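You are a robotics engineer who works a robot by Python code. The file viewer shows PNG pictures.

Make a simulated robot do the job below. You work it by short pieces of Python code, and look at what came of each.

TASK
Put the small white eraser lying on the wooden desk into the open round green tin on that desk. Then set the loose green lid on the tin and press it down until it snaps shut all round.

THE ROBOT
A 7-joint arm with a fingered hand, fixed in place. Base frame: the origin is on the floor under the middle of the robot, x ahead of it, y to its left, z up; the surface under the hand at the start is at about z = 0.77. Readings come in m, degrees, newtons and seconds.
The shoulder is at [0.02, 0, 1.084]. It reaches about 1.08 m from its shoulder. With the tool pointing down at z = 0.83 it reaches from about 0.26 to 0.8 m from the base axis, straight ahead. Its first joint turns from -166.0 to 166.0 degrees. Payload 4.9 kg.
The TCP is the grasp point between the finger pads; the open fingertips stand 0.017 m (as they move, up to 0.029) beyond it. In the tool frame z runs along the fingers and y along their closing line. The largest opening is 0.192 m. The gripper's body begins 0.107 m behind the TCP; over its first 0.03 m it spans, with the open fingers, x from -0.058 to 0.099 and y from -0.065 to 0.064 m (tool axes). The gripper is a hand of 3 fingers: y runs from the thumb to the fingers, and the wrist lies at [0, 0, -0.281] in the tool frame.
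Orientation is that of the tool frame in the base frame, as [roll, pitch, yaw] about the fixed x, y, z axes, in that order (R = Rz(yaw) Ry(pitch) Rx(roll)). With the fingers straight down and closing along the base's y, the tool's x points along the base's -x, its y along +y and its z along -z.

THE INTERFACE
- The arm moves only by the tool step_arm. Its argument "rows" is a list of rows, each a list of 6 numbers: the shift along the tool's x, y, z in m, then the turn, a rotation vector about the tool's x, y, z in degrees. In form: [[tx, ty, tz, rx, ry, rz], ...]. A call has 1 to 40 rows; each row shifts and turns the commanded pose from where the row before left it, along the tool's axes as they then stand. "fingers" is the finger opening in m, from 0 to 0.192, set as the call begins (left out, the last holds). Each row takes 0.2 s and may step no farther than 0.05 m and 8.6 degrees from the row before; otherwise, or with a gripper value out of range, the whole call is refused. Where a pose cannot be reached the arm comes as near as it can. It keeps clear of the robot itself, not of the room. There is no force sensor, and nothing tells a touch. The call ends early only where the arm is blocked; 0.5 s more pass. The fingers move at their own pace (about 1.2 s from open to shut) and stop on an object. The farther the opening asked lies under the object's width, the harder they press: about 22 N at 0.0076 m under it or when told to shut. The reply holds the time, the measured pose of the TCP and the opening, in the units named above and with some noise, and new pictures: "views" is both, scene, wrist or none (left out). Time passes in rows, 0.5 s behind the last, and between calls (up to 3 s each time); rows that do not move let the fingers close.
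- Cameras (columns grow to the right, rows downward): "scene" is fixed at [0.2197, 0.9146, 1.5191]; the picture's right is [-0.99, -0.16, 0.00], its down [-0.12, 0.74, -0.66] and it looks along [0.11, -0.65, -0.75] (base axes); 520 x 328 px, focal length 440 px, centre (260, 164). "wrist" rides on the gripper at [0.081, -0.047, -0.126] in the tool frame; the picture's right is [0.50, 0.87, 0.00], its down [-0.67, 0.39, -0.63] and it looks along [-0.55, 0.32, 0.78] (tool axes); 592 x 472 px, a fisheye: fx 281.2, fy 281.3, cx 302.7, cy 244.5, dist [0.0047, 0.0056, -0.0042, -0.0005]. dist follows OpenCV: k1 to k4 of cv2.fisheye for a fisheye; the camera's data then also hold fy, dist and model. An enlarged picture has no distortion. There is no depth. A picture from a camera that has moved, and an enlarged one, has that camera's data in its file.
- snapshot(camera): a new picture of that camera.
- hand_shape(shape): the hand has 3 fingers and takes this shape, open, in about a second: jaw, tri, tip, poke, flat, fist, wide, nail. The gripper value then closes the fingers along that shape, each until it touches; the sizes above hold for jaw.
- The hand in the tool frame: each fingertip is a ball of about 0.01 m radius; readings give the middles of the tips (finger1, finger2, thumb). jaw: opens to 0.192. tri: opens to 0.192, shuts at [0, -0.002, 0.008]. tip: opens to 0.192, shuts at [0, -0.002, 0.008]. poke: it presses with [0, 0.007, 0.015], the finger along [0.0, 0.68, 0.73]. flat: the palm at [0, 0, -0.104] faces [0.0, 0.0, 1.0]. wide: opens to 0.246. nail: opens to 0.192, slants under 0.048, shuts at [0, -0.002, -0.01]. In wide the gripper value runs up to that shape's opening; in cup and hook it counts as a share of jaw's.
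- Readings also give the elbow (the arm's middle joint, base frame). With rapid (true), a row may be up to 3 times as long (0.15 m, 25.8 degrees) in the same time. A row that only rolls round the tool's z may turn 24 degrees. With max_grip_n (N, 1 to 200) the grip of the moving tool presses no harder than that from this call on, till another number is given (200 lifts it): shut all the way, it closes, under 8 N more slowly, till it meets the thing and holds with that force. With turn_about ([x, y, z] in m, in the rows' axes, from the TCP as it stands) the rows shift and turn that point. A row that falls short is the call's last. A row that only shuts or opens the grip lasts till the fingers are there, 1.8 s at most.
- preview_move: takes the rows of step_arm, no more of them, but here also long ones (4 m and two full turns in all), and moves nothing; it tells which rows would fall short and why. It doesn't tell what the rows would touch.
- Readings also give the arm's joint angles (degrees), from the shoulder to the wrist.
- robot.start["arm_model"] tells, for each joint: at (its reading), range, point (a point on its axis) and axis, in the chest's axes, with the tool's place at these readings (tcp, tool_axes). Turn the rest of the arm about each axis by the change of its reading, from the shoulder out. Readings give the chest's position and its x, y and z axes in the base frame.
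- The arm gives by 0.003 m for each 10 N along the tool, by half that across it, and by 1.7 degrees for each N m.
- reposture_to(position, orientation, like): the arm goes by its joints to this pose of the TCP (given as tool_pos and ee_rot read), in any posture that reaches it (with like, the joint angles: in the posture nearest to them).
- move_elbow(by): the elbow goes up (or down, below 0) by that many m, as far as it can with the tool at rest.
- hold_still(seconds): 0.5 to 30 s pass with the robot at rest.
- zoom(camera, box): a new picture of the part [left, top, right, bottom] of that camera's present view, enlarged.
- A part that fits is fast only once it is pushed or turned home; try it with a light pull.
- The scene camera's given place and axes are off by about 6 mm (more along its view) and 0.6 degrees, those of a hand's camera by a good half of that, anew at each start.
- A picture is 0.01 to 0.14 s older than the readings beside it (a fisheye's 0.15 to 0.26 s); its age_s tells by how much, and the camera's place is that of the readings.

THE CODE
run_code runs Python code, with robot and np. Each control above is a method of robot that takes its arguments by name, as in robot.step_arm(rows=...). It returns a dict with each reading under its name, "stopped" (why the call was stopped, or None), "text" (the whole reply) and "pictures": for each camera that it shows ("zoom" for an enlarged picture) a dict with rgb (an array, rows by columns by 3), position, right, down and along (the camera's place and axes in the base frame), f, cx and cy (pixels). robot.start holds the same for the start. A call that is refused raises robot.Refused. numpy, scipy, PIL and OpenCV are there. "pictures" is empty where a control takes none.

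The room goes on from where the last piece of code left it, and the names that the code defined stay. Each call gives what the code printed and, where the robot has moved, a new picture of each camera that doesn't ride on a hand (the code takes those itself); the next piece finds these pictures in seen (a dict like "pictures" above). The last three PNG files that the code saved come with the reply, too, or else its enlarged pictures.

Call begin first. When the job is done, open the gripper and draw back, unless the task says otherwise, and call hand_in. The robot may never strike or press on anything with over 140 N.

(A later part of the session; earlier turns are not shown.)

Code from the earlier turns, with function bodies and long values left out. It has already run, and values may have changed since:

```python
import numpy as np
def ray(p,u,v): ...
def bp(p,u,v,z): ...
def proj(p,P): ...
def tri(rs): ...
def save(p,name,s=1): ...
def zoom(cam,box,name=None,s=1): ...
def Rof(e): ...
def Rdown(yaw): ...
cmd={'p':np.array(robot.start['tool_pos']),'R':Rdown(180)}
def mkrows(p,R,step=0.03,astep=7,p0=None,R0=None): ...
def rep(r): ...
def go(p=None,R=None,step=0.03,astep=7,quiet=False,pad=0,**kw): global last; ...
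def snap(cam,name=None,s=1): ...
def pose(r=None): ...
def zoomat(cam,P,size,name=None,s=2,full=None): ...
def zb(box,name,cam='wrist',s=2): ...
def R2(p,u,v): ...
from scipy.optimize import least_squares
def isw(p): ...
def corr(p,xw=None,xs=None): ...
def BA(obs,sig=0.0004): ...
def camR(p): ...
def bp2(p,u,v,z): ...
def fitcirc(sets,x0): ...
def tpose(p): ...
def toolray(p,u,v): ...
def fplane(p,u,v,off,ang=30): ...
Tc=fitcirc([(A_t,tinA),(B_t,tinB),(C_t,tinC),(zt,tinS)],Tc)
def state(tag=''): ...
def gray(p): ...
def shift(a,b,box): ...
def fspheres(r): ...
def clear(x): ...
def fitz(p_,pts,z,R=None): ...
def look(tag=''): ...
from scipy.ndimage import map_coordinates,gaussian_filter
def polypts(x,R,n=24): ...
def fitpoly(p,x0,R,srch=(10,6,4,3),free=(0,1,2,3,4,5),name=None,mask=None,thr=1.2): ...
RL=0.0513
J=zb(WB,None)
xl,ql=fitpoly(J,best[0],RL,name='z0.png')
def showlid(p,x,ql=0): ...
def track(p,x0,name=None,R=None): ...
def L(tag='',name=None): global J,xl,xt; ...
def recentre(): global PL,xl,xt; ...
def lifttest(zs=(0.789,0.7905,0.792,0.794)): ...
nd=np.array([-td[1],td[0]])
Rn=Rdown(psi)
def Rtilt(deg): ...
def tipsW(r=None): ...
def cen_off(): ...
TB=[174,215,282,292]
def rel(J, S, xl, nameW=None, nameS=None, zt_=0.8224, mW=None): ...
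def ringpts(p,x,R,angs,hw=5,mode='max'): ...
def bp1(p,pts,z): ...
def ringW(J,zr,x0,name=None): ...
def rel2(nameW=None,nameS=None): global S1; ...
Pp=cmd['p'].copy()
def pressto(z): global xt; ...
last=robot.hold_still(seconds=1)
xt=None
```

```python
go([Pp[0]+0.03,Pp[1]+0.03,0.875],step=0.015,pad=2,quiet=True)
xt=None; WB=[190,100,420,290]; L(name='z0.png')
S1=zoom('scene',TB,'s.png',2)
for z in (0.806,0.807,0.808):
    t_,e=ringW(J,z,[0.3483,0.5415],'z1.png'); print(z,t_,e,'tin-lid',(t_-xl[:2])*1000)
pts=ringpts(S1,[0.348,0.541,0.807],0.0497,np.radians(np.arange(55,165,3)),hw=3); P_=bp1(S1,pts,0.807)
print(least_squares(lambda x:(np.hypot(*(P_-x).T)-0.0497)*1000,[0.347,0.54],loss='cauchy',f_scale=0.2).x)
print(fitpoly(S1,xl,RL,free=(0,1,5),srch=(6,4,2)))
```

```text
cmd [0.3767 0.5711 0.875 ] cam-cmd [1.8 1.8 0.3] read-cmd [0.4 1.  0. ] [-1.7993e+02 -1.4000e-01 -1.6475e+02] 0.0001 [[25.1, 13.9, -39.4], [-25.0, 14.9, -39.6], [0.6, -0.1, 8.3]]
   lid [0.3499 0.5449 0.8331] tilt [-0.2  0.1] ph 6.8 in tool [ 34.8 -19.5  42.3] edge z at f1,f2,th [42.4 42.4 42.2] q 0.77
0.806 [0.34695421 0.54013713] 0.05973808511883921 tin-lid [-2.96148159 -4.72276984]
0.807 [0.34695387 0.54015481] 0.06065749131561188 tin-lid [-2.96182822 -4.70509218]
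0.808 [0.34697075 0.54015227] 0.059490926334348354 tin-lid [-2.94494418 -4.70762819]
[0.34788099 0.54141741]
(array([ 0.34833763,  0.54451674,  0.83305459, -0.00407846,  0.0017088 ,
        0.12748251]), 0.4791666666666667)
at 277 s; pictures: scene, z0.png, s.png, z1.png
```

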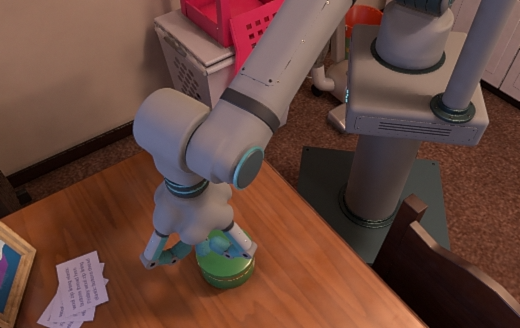

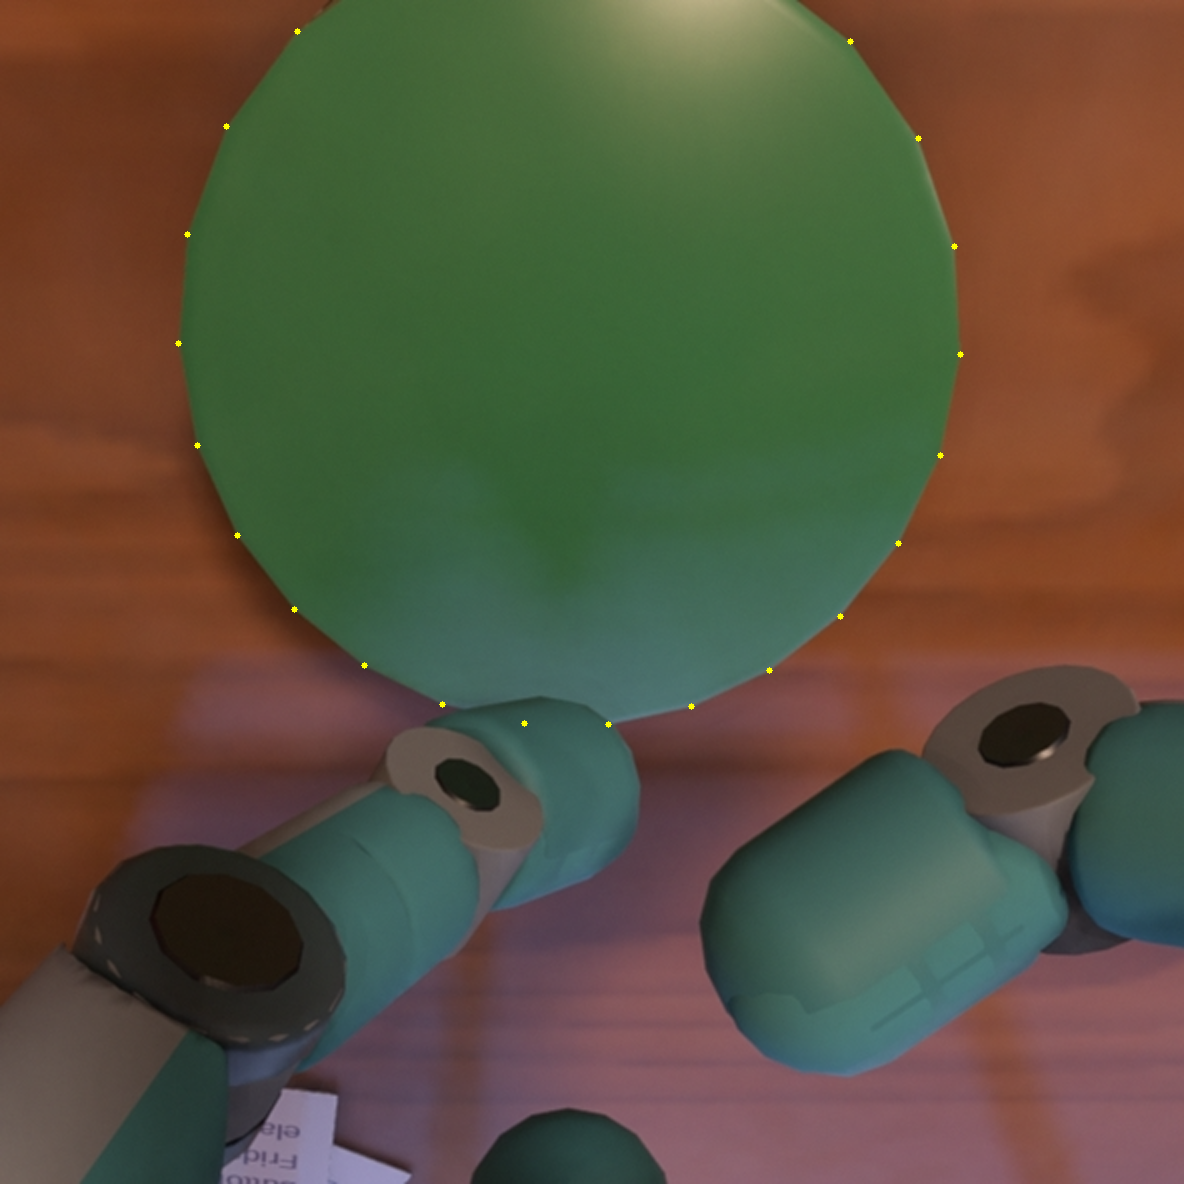

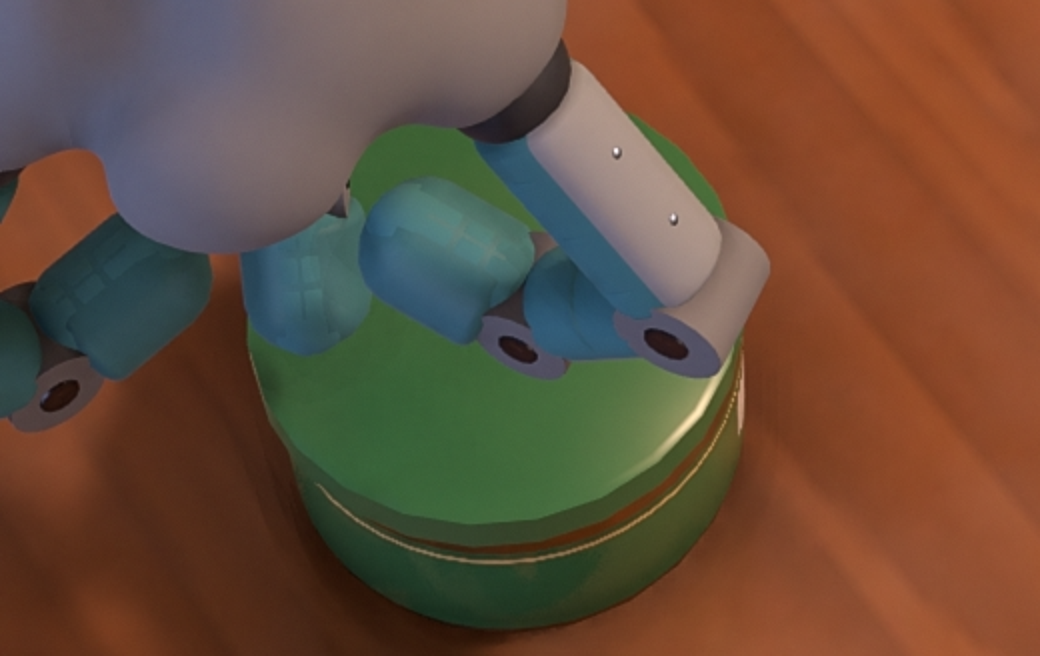

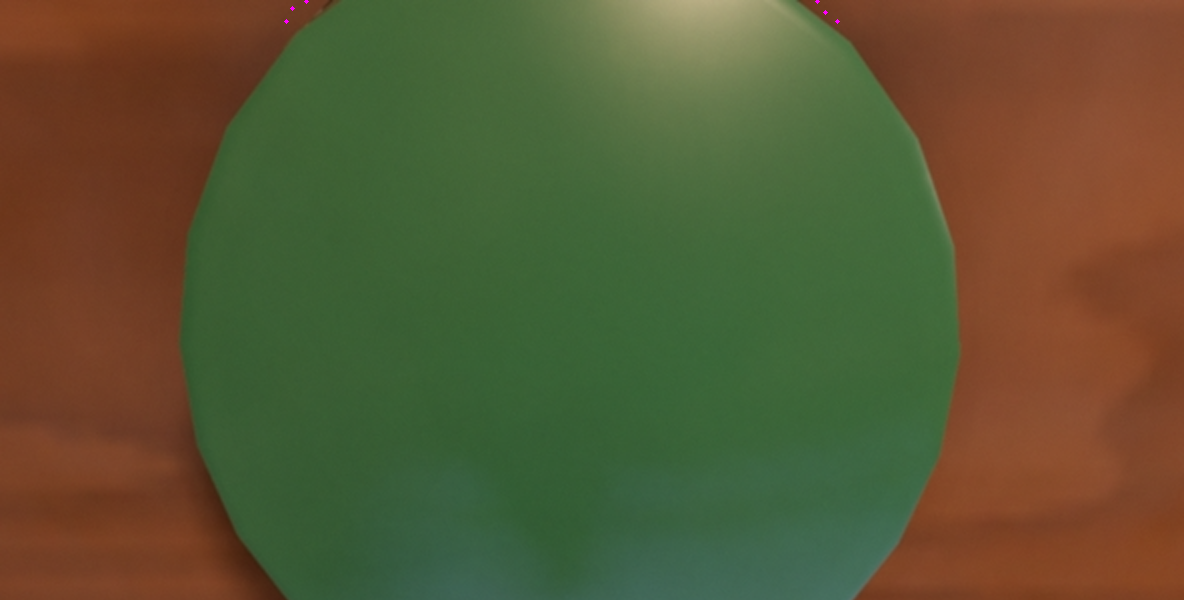

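```python
go([0.349,0.543,0.89],step=0.015,quiet=True)
last=robot.hand_shape(shape='tri'); go(fingers=0.118,pad=8,quiet=True)
go([0.3485,0.5425,0.845],step=0.01,pad=1,quiet=True)
go([0.3485,0.5425,0.8325],step=0.005,pad=2,quiet=True)
WB=[175,120,430,320]; xt=None; xl[:5]=[0.3495,0.544,0.8318,0,0]
TS=np.array([0.3479,0.5414])
def rel3(nameW=None,nameS=None):
    global S1,TS
    c=L(name=nameW); S1=zoom('scene',TB)
    t_,e=ringW(J,xl[2]-0.0245,xl[:2]+(0 if 'dlast' not in globals() else dlast),name='ring.png')
    for hw in (3,2):
        pts=ringpts(S1,np.r_[TS,0.807],0.0497,np.radians(np.arange(75,150,3)),hw=hw); P_=bp1(S1,pts,0.807)
        TS=least_squares(lambda x:(np.hypot(*(P_-x).T)-0.0497)*1000,TS,loss='cauchy',f_scale=0.1).x
    x0=xl.copy(); x0[2]=0.8315
    cand=[fitpoly(S1,np.r_[x0[0]+dx,x0[1]+dy,x0[2:]],RL,free=(0,1),srch=(6,4,2)) for dx in (-0.0015,0.0005) for dy in (-0.002,0.0)]
    best=max(cand,key=lambda t:t[1]); xs,qs=fitpoly(S1,best[0],RL,free=(0,1),srch=(2,),name=nameS)
    dw=t_-xl[:2]; ds=TS-xs[:2]
    lw=np.array([-nd[1],nd[0]]); v=corr(S1)['position'][:2]-Tc[:2]; v/=np.linalg.norm(v); ls=np.array([-v[1],v[0]])
    d=np.linalg.solve(np.array([lw,ls]),[lw@dw,ls@ds])
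    print('   tin-lid: wrist',np.round(dw*1000,1),round(e,2),'scene',np.round(ds*1000,1),round(qs,2),'lateral',np.round(d*1000,1),'tin(scene)',np.round(TS,4))
    return dw,ds,d
dlast=np.array([-0.0015,-0.002])
dw,ds,d=rel3('z0.png','s.png')
```

```text
cmd [0.3485 0.5425 0.8325] cam-cmd [ 0.2  0.8 -1.2] read-cmd [ 0.7 -0.7 -0.1] [-1.7998e+02 -6.0000e-02 -1.6477e+02] 0.118 [[60.0, 35.6, 7.8], [-58.9, 33.7, 7.7], [0.2, -69.1, 8.2]]
   lid [0.3486 0.5453 0.8309] tilt [-0.2  0.2] ph 6.9 in tool [-0.4  1.9  0.4] edge z at f1,f2,th [0.3 0.5 0.3] q 0.97
   tin-lid: wrist [-1.8 -3.9] 0.09 scene [-0.9 -2.4] 0.45 lateral [-0.8 -2.8] tin(scene) [0.3479 0.5414]
at 285 s; pictures: scene, z0.png, ring.png, s.png
```

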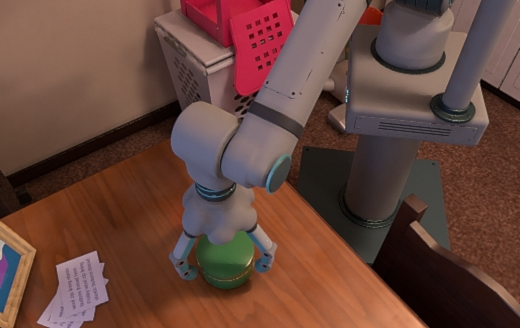

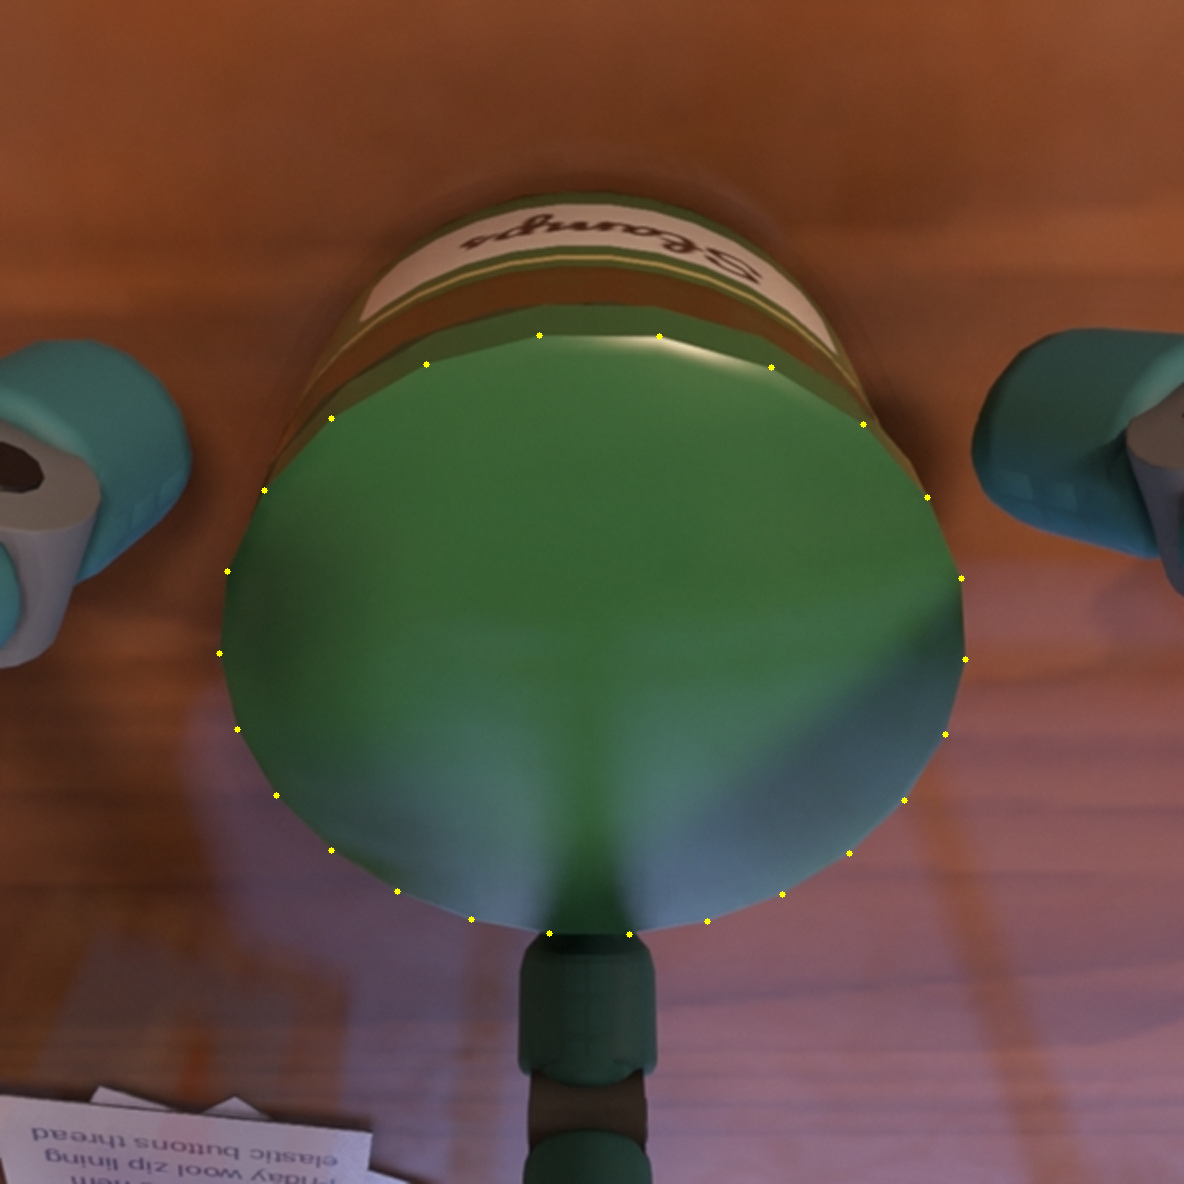

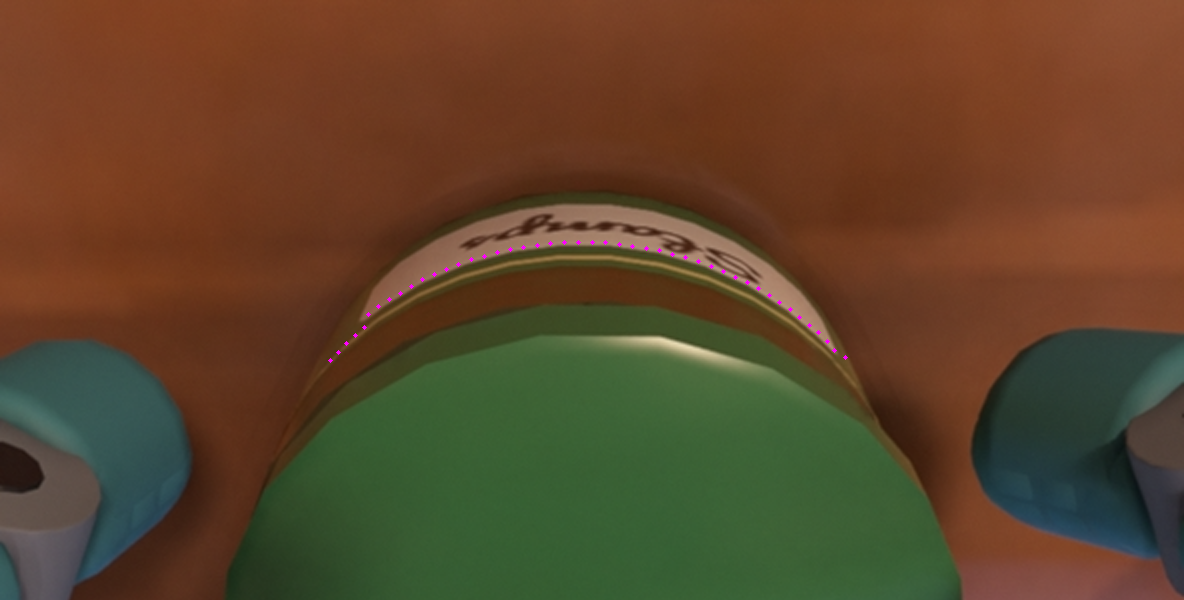

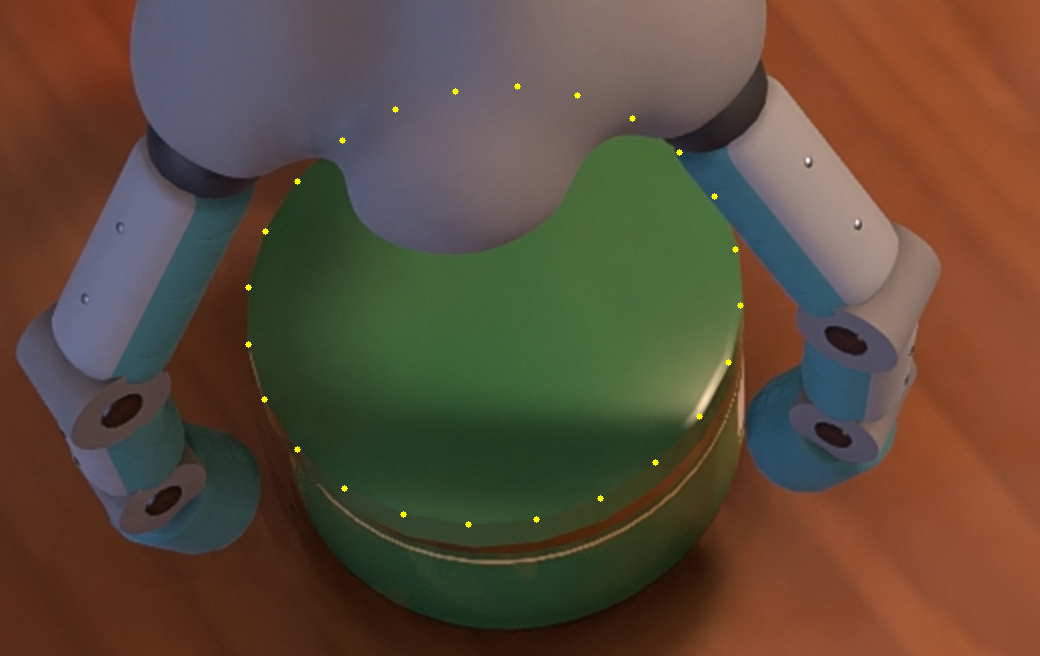

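```python
def ringpts(p,x,R,angs,hw=5,mode='max'):
    q=corr(p); f_=p['rgb'].astype(float); im=gaussian_filter(f_[...,0]*0.5+f_[...,1]*0.5-(1.1*f_[...,2] if isw(p) else 0),0.8); out=[]
    for a in angs:
        f=lambda aa: proj(q,[x[0]+R*np.cos(aa),x[1]+R*np.sin(aa),x[2]])[0]
        s=f(a); t=f(a+0.01)-s; t/=np.linalg.norm(t); n=np.array([t[1],-t[0]]); k=np.arange(-hw,hw+.01,0.2)
        G=s+k[:,None]*n; pr=map_coordinates(im,[G[:,1],G[:,0]],order=3); pr=pr-gaussian_filter(pr,10)
        out.append(G[pr.argmax()])
    return np.array(out)
Pc=cmd['p']+Rn@np.r_[xt[:2],0]
go([Pc[0],Pc[1],0.8325],fingers=0.108,pad=3,quiet=True); xt=None
go(fingers=0.0995,pad=4,quiet=True); dlast=d; dw,ds,d=rel3()
for i in range(3):
    Pc=cmd['p'].copy(); Pc[:2]+=d
    go([Pc[0],Pc[1],0.8335],pad=2,quiet=True); dlast=np.zeros(2); dw,ds,d=rel3('z0.png','s.png')
    if np.linalg.norm(d)<0.0004: break
```

```text
cmd [0.3483 0.5444 0.8325] cam-cmd [-0.3 -0.3 -0.1] read-cmd [-0.  -0.9 -1.1] [ 1.7996e+02 -1.0000e-02 -1.6481e+02] 0.101 [[51.3, 29.6, 8.1], [-52.1, 30.3, 7.3], [-0.3, -60.7, 7.5]]
   lid [0.3481 0.5451 0.8322] tilt [-0.2  0.2] ph 7.0 in tool [-0.3  0.9  0.2] edge z at f1,f2,th [0.1 0.5 0. ] q 0.92
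   tin-lid: wrist [-1.  -3.4] 0.02 scene [-1.2 -3.2] 0.47 lateral [-1.1 -3.5] tin(scene) [0.3479 0.5414]
 cmd [0.3472 0.541  0.8335] cam-cmd [ 0.3 -0.9  0. ] read-cmd [ 0.2  0.3 -1. ] [-1.7994e+02 -3.0000e-02 -1.6471e+02] 0.1011 [[52.0, 29.0, 7.2], [-52.1, 30.3, 7.3], [-0.3, -60.7, 7.5]]
   lid [0.3475 0.5412 0.8335] tilt [-0.5  0.3] ph 7.3 in tool [-0.3  1.1 -0. ] edge z at f1,f2,th [-0.1  0.4 -0.3] q 0.93
   tin-lid: wrist [ 0.6 -0.2] 0.03 scene [0.1 0.3] 0.42 lateral [ 0.4 -0.4] tin(scene) [0.3478 0.5414]
 cmd [0.3476 0.5406 0.8335] cam-cmd [ 0.  -0.4  0.1] read-cmd [-0.1  0.9 -0.9] [-1.7994e+02 -3.0000e-02 -1.6470e+02] 0.1013 [[52.0, 29.0, 7.2], [-52.1, 30.3, 7.3], [-0.3, -60.7, 7.5]]
   lid [0.3476 0.5414 0.8336] tilt [-0.5  0.3] ph 7.3 in tool [-0.3  1.1  0. ] edge z at f1,f2,th [-0.1  0.4 -0.3] q 0.93
   tin-lid: wrist [ 0.3 -0.5] 0.03 scene [-0.   0.2] 0.41 lateral [ 0.2 -0.6] tin(scene) [0.3478 0.5414]
 cmd [0.3478 0.54   0.8335] cam-cmd [ 0.9 -0.8 -2. ] read-cmd [-0.1 -0.5 -1.1] [-1.7997e+02 -9.0000e-02 -1.6481e+02] 0.1013 [[52.0, 29.0, 7.2], [-51.6, 29.4, 6.9], [-0.3, -60.7, 7.5]]
   lid [0.3488 0.5403 0.8316] tilt [-0.4  0.3] ph 7.2 in tool [-0.4  0.9 -0.1] edge z at f1,f2,th [-0.2  0.3 -0.3] q 0.92
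   tin-lid: wrist [0.1 0.6] 0.02 scene [-0.   1.1] 0.49 lateral [0.1 0.6] tin(scene) [0.3479 0.5414]
at 290 s; pictures: scene, z0.png, ring.png, s.png
```

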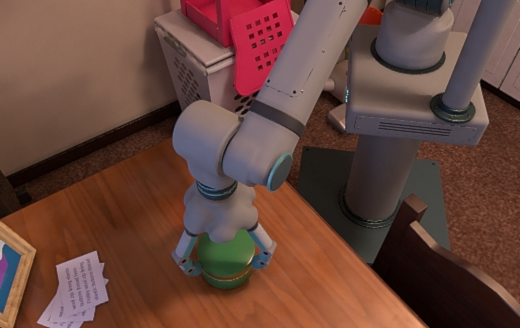

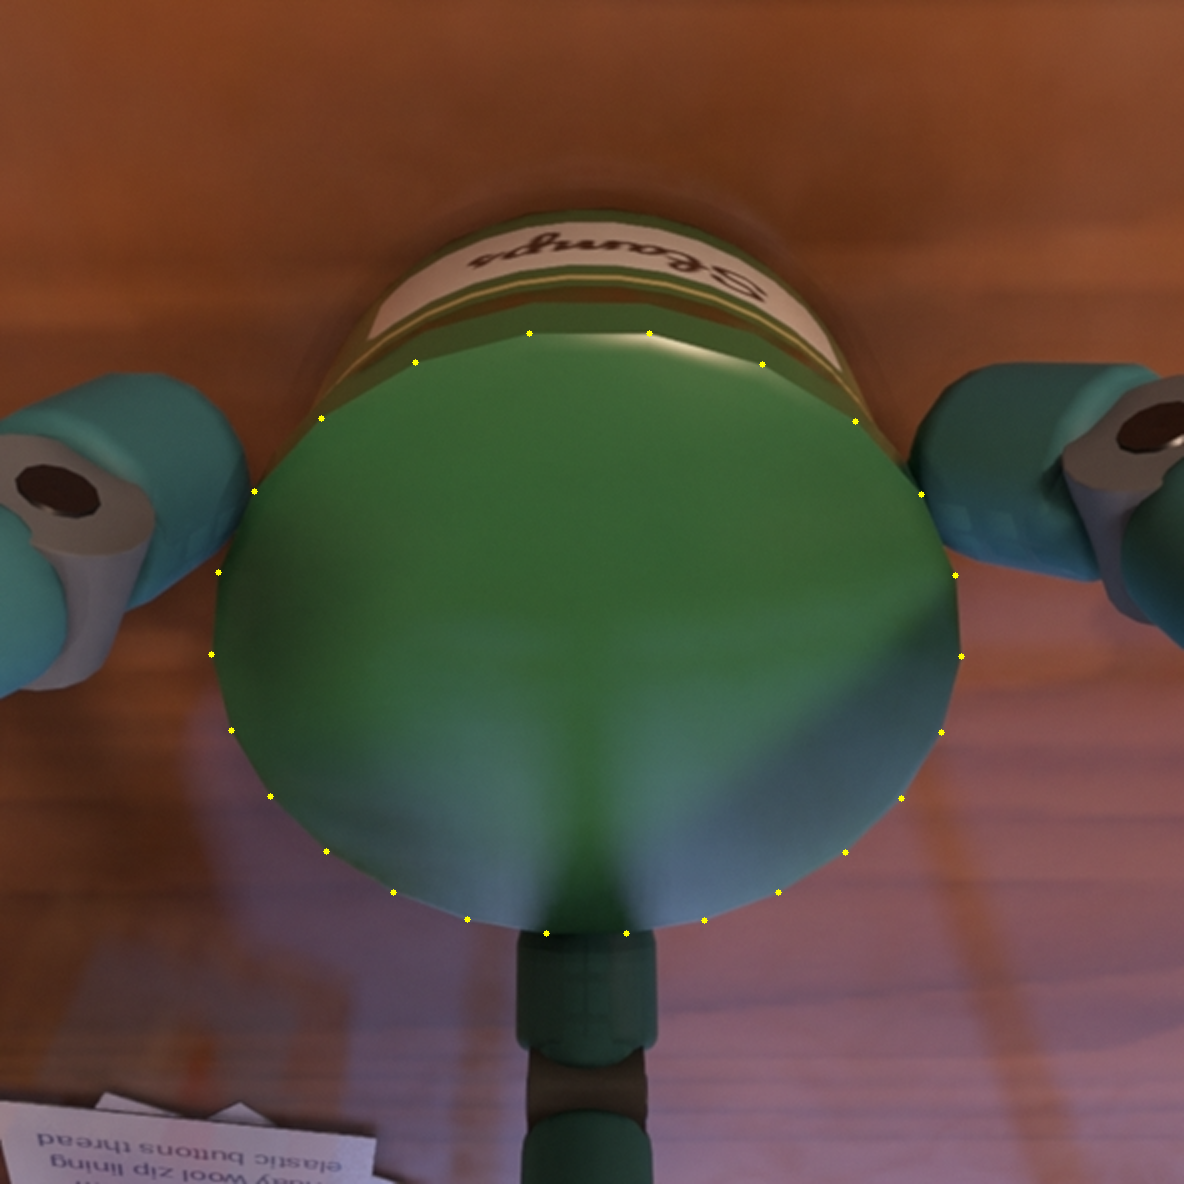

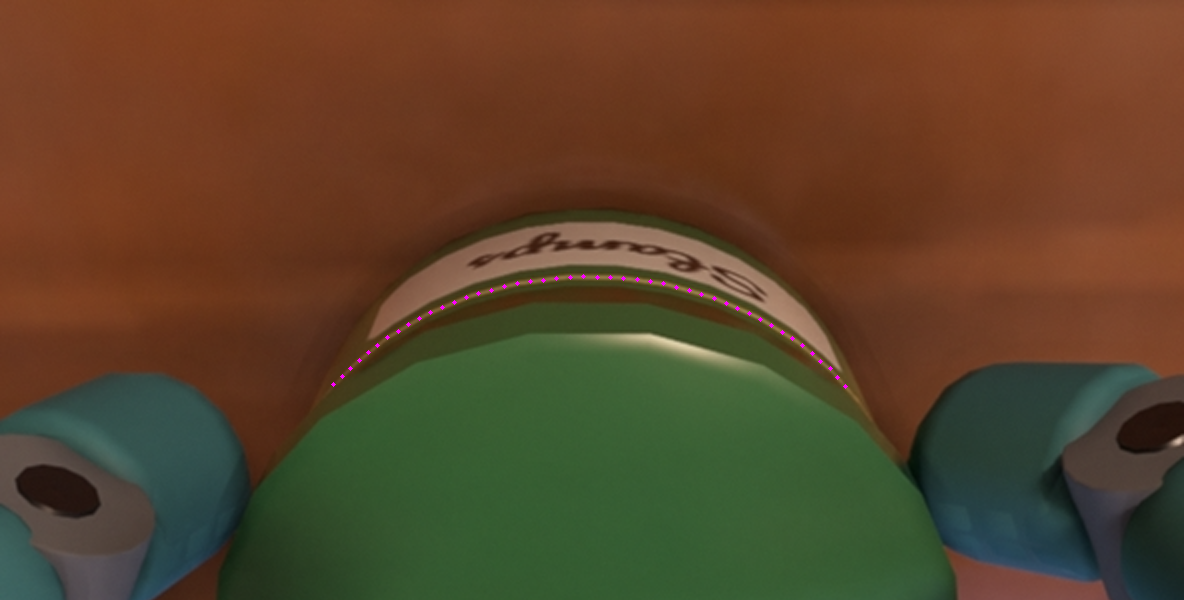

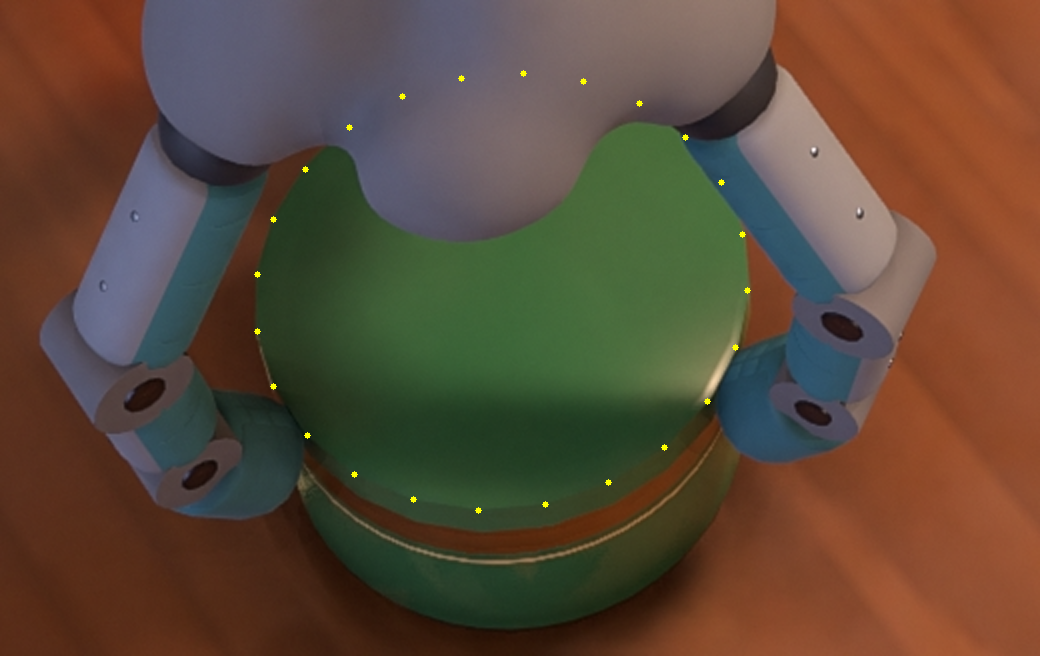

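```python
Pc[1]+=0.0003
go([Pc[0],Pc[1],0.8315],pad=2,quiet=True); dw,ds,d=rel3()
if np.linalg.norm(d)>0.0005:
    Pc[:2]+=d*0.8; go([Pc[0],Pc[1],0.8318],pad=2,quiet=True); dw,ds,d=rel3()
go(fingers=0.118,pad=5,quiet=True); xt=None; dw,ds,d=rel3('z0.png','s.png')
```

```text
cmd [0.3478 0.5403 0.8315] cam-cmd [ 1.8 -0.6  0. ] read-cmd [ 0.9 -0.  -0.7] [ 1.8000e+02  2.0000e-02 -1.6477e+02] 0.1013 [[52.0, 29.0, 7.2], [-51.6, 29.4, 6.9], [-0.3, -60.7, 7.5]]
   lid [0.3498 0.5407 0.8319] tilt [-0.2  0.1] ph 7.2 in tool [-0.4  0.9 -0.4] edge z at f1,f2,th [-0.5 -0.1 -0.5] q 0.94
   tin-lid: wrist [-0.9  0.4] 0.01 scene [-1.1  0.7] 0.42 lateral [-1.   0.3] tin(scene) [0.3478 0.5415]
 cmd [0.347  0.5405 0.8318] cam-cmd [ 0.7 -1.1 -0.3] read-cmd [-0.  -0.5 -0.1] [ 1.7993e+02  5.0000e-02 -1.6475e+02] 0.1013 [[52.0, 29.0, 7.2], [-51.6, 29.4, 6.9], [-0.3, -60.7, 7.5]]
   lid [0.348  0.5404 0.8319] tilt [-0.1  0.1] ph 7.1 in tool [-0.5  0.8 -0.3] edge z at f1,f2,th [-0.4 -0.2 -0.4] q 0.9
   tin-lid: wrist [-0.1  0.4] 0.02 scene [-0.2  0.7] 0.42 lateral [-0.1  0.4] tin(scene) [0.3477 0.5414]
 cmd [0.347  0.5405 0.8318] cam-cmd [ 0.7 -1.1 -0.7] read-cmd [-0.  -0.5 -0.5] [ 179.94    0.   -164.75] 0.1169 [[59.0, 33.4, 7.1], [-60.6, 33.5, 7.3], [-0.3, -68.0, 7.1]]
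   lid [0.3482 0.5404 0.8319] tilt [-0.   0.1] ph 7.1 in tool [-0.6  0.8 -0.8] edge z at f1,f2,th [-0.9 -0.7 -0.8] q 0.93
   tin-lid: wrist [-0.1  0.4] 0.03 scene [-0.4  0.6] 0.47 lateral [-0.3  0.2] tin(scene) [0.3478 0.5414]
at 293 s; pictures: scene, z0.png, ring.png, s.png
```

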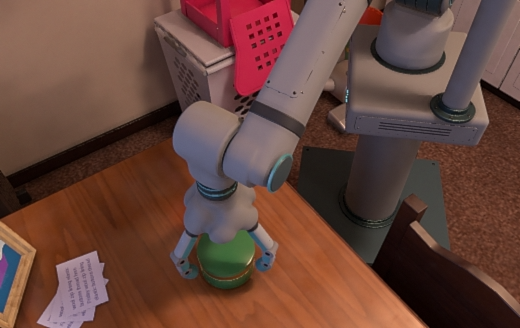

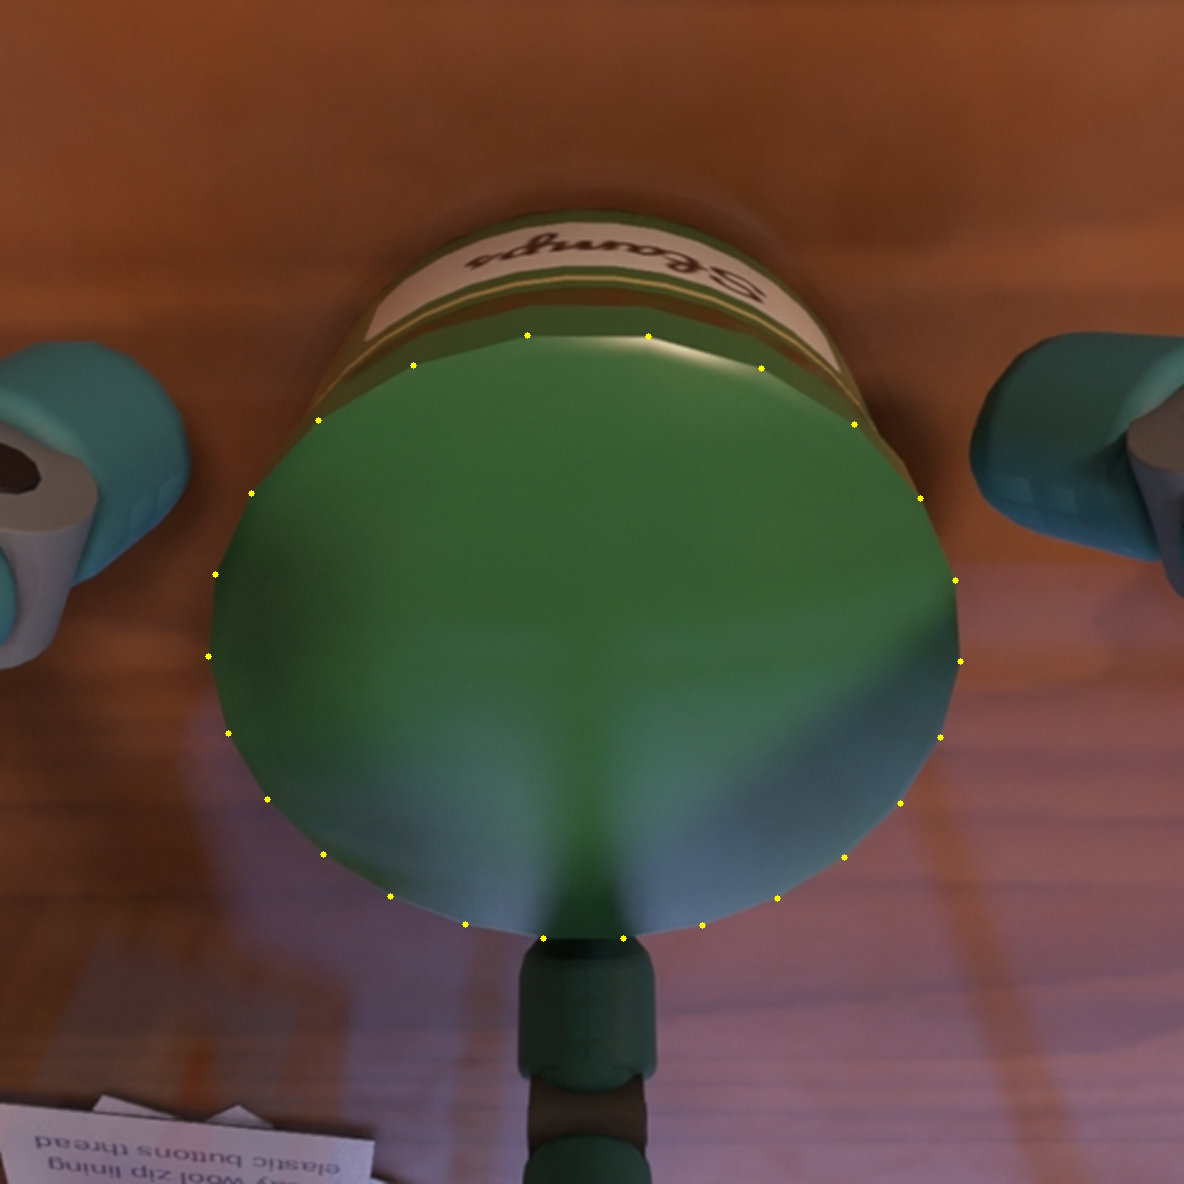

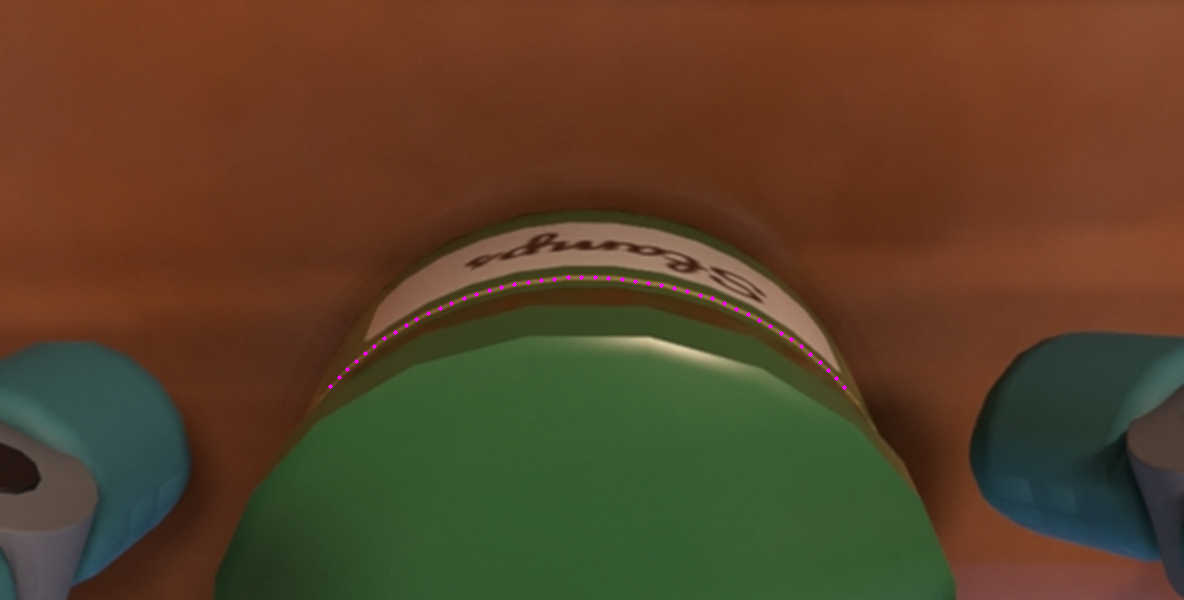

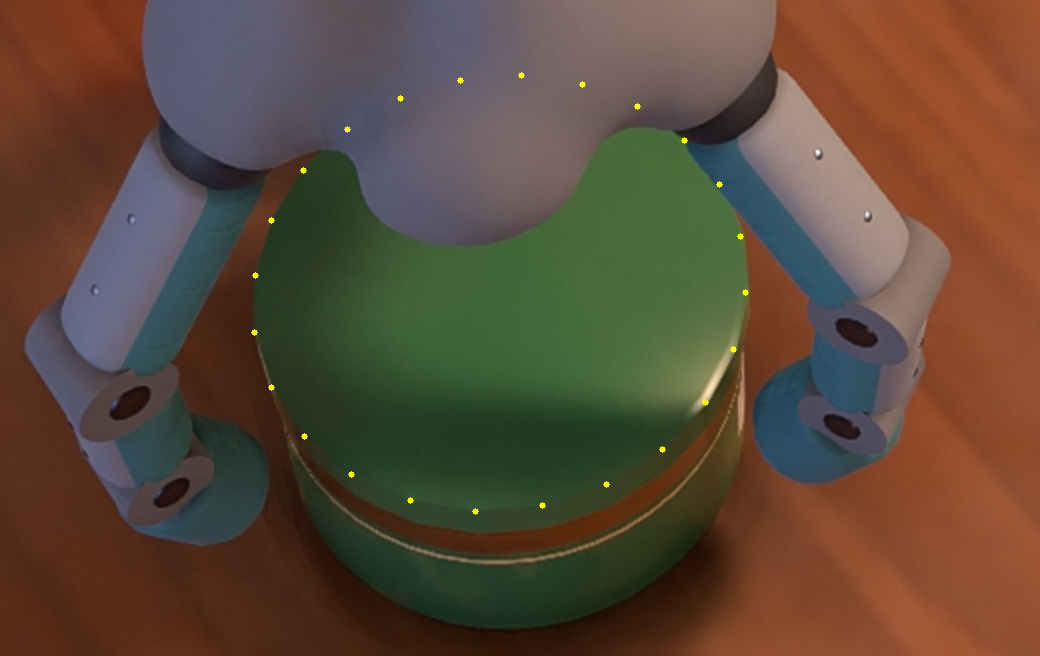

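```python
go([Pc[0],Pc[1],0.85],step=0.006,quiet=True)
go([Pc[0],Pc[1],0.895],step=0.015,pad=1,quiet=True)
last=robot.hand_shape(shape='poke'); last=robot.hold_still(seconds=0.8)
C0=np.array([0.3472,0.5412])
def Lz(name=None):
    global xl,J
    w=state(); J=zoomat('wrist',xl[:3],0.066,None,full=w)
    xl,q_=track(J,xl,name); 
    print('   lid',np.round(xl[:3],4),'tilt',np.round(np.degrees(xl[3:5]),1),'q',round(q_,2),'F~',round((0.5*(tpose(J)[0][2]+last['tool_pos'][2])-cmd['p'][2])/0.0003))
    return (0.5*(tpose(J)[0][2]+last['tool_pos'][2])-cmd['p'][2])/0.0003
Ps=C0+0.041*np.array([np.cos(np.radians(45)),np.sin(np.radians(45))])
go([Ps[0],Ps[1],0.87],step=0.015,quiet=True)
go([Ps[0],Ps[1],0.853],step=0.005,pad=1,quiet=True); Lz()
for z in (0.847,0.843,0.839,0.835):
    go([Ps[0],Ps[1],z],step=0.002,pad=1,quiet=True); F=Lz('z0.png')
    if np.degrees(np.hypot(*xl[3:5]))>1.2 or xl[2]<0.829 or last['stopped']: break
zoom('scene',TB,'s.png',2);
```

```text
cmd [0.3762 0.5702 0.853 ] cam-cmd [ 0.7 -0.8 -2. ] read-cmd [ 0.5 -1.7 -2.5] [-1.7999e+02 -9.0000e-02 -1.6475e+02] 0.0 [[24.6, 13.4, -38.0], [-24.7, 14.1, -39.6], [-1.0, -0.7, 8.1]]
   lid [0.348  0.5411 0.8316] tilt [0. 0.] q 0.85 F~ -8
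 cmd [0.3762 0.5702 0.847 ] cam-cmd [ 1.4 -0.6  1.5] read-cmd [ 1.2 -0.1  2.1] [-1.7999e+02 -1.0000e-02 -1.6471e+02] 0.0 [[24.6, 13.4, -38.0], [-24.7, 14.1, -39.6], [-0.1, 0.8, 6.7]]
   lid [0.3495 0.5421 0.8314] tilt [-0.1 -0.1] q 0.83 F~ 6
 cmd [0.3762 0.5702 0.843 ] cam-cmd [1.1 0.6 6. ] read-cmd [1.5 0.9 6.3] [ 1.7981e+02  7.0000e-02 -1.6472e+02] 0.0 [[24.6, 13.4, -38.0], [-24.7, 14.1, -39.6], [-0.1, 0.8, 6.7]]
   lid [0.349  0.5441 0.8332] tilt [-1.1  0.6] q 0.76 F~ 21
at 302 s; pictures: scene, z0.png, s.png
```

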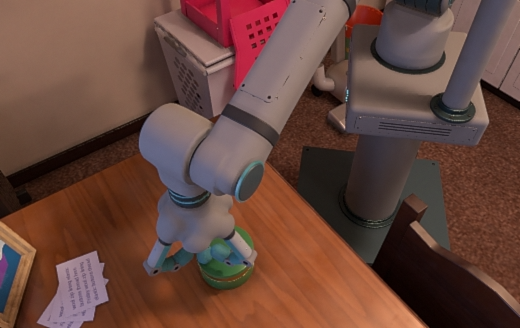

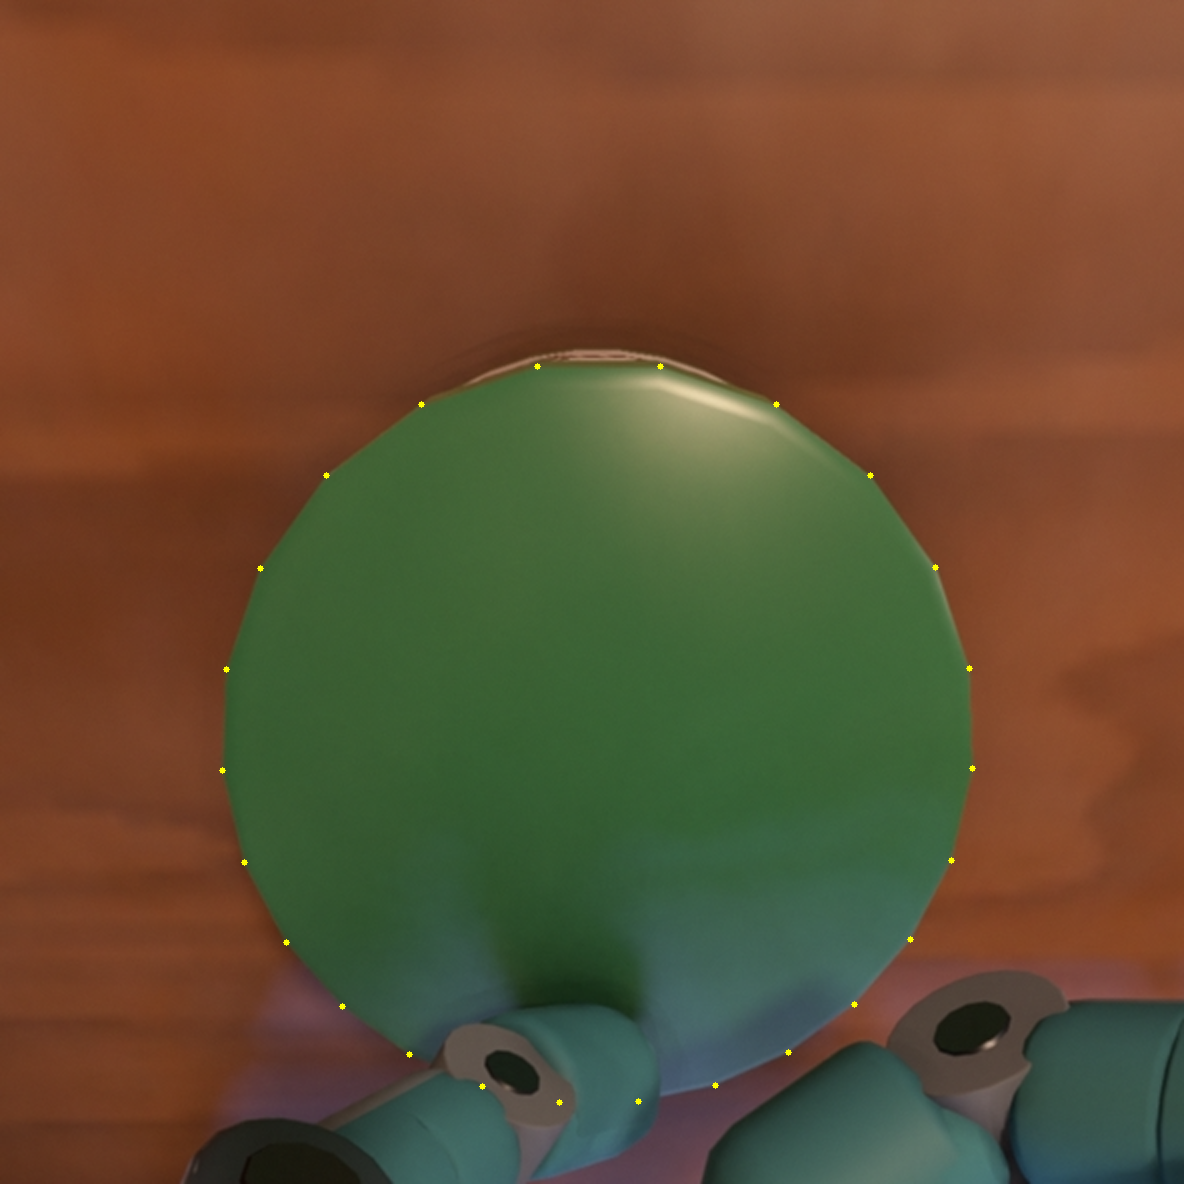

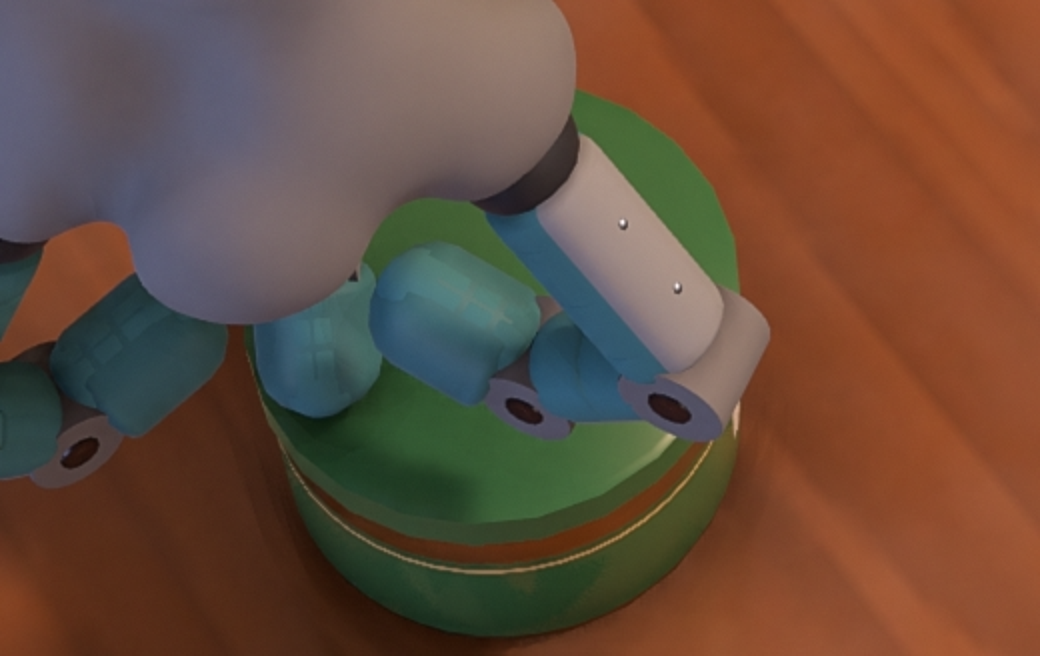

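```python
Ps=Ps+[-0.001,-0.003]
go([Ps[0],Ps[1],0.843],step=0.002,pad=1,quiet=True); F=Lz('z0.png')
for z in (0.840,0.837,0.834):
    Ps=Ps+[0,-0.0004]
    go([Ps[0],Ps[1],z],step=0.002,pad=1,quiet=True); F=Lz('z0.png')
    if np.degrees(np.hypot(*xl[3:5]))>1.2 or xl[2]<0.829 or last['stopped']: break
zoom('scene',TB,'s.png',2);
```

```text
cmd [0.3752 0.5672 0.843 ] cam-cmd [1.8 0.8 7.1] read-cmd [2.9 1.9 5.5] [ 1.7961e+02  1.6000e-01 -1.6474e+02] 0.0 [[24.6, 13.4, -38.0], [-24.7, 14.1, -39.6], [-0.2, 2.0, 7.1]]
   lid [0.3484 0.542  0.8333] tilt [-0.1  0.1] q 0.78 F~ 21
 cmd [0.3752 0.5668 0.84  ] cam-cmd [3.1 3.5 9.6] read-cmd [2.9 2.7 8.6] [ 179.48    0.3  -164.68] 0.0 [[24.6, 13.4, -38.0], [-24.7, 14.1, -39.6], [0.2, 0.2, 5.9]]
   lid [0.3499 0.5439 0.8328] tilt [-0.   0.2] q 0.78 F~ 30
 cmd [0.3752 0.5664 0.837 ] cam-cmd [ 3.1  3.9 12.9] read-cmd [ 3.2  3.  11.6] [ 179.37    0.41 -164.67] 0.0 [[24.6, 13.4, -38.0], [-24.7, 14.1, -39.6], [-0.6, 1.4, 7.0]]
   lid [0.35   0.5438 0.833 ] tilt [-0.2  0.2] q 0.81 F~ 41
 cmd [0.3752 0.566  0.834 ] cam-cmd [ 2.9  4.8 16. ] read-cmd [ 1.7  4.1 14.6] [ 179.33    0.47 -164.67] 0.0 [[24.6, 13.4, -38.0], [-24.7, 14.1, -39.6], [-0.6, 1.4, 6.8]]
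   lid [0.3498 0.5441 0.8331] tilt [-0.1  0.1] q 0.81 F~ 51
at 306 s; pictures: scene, z0.png, s.png
```

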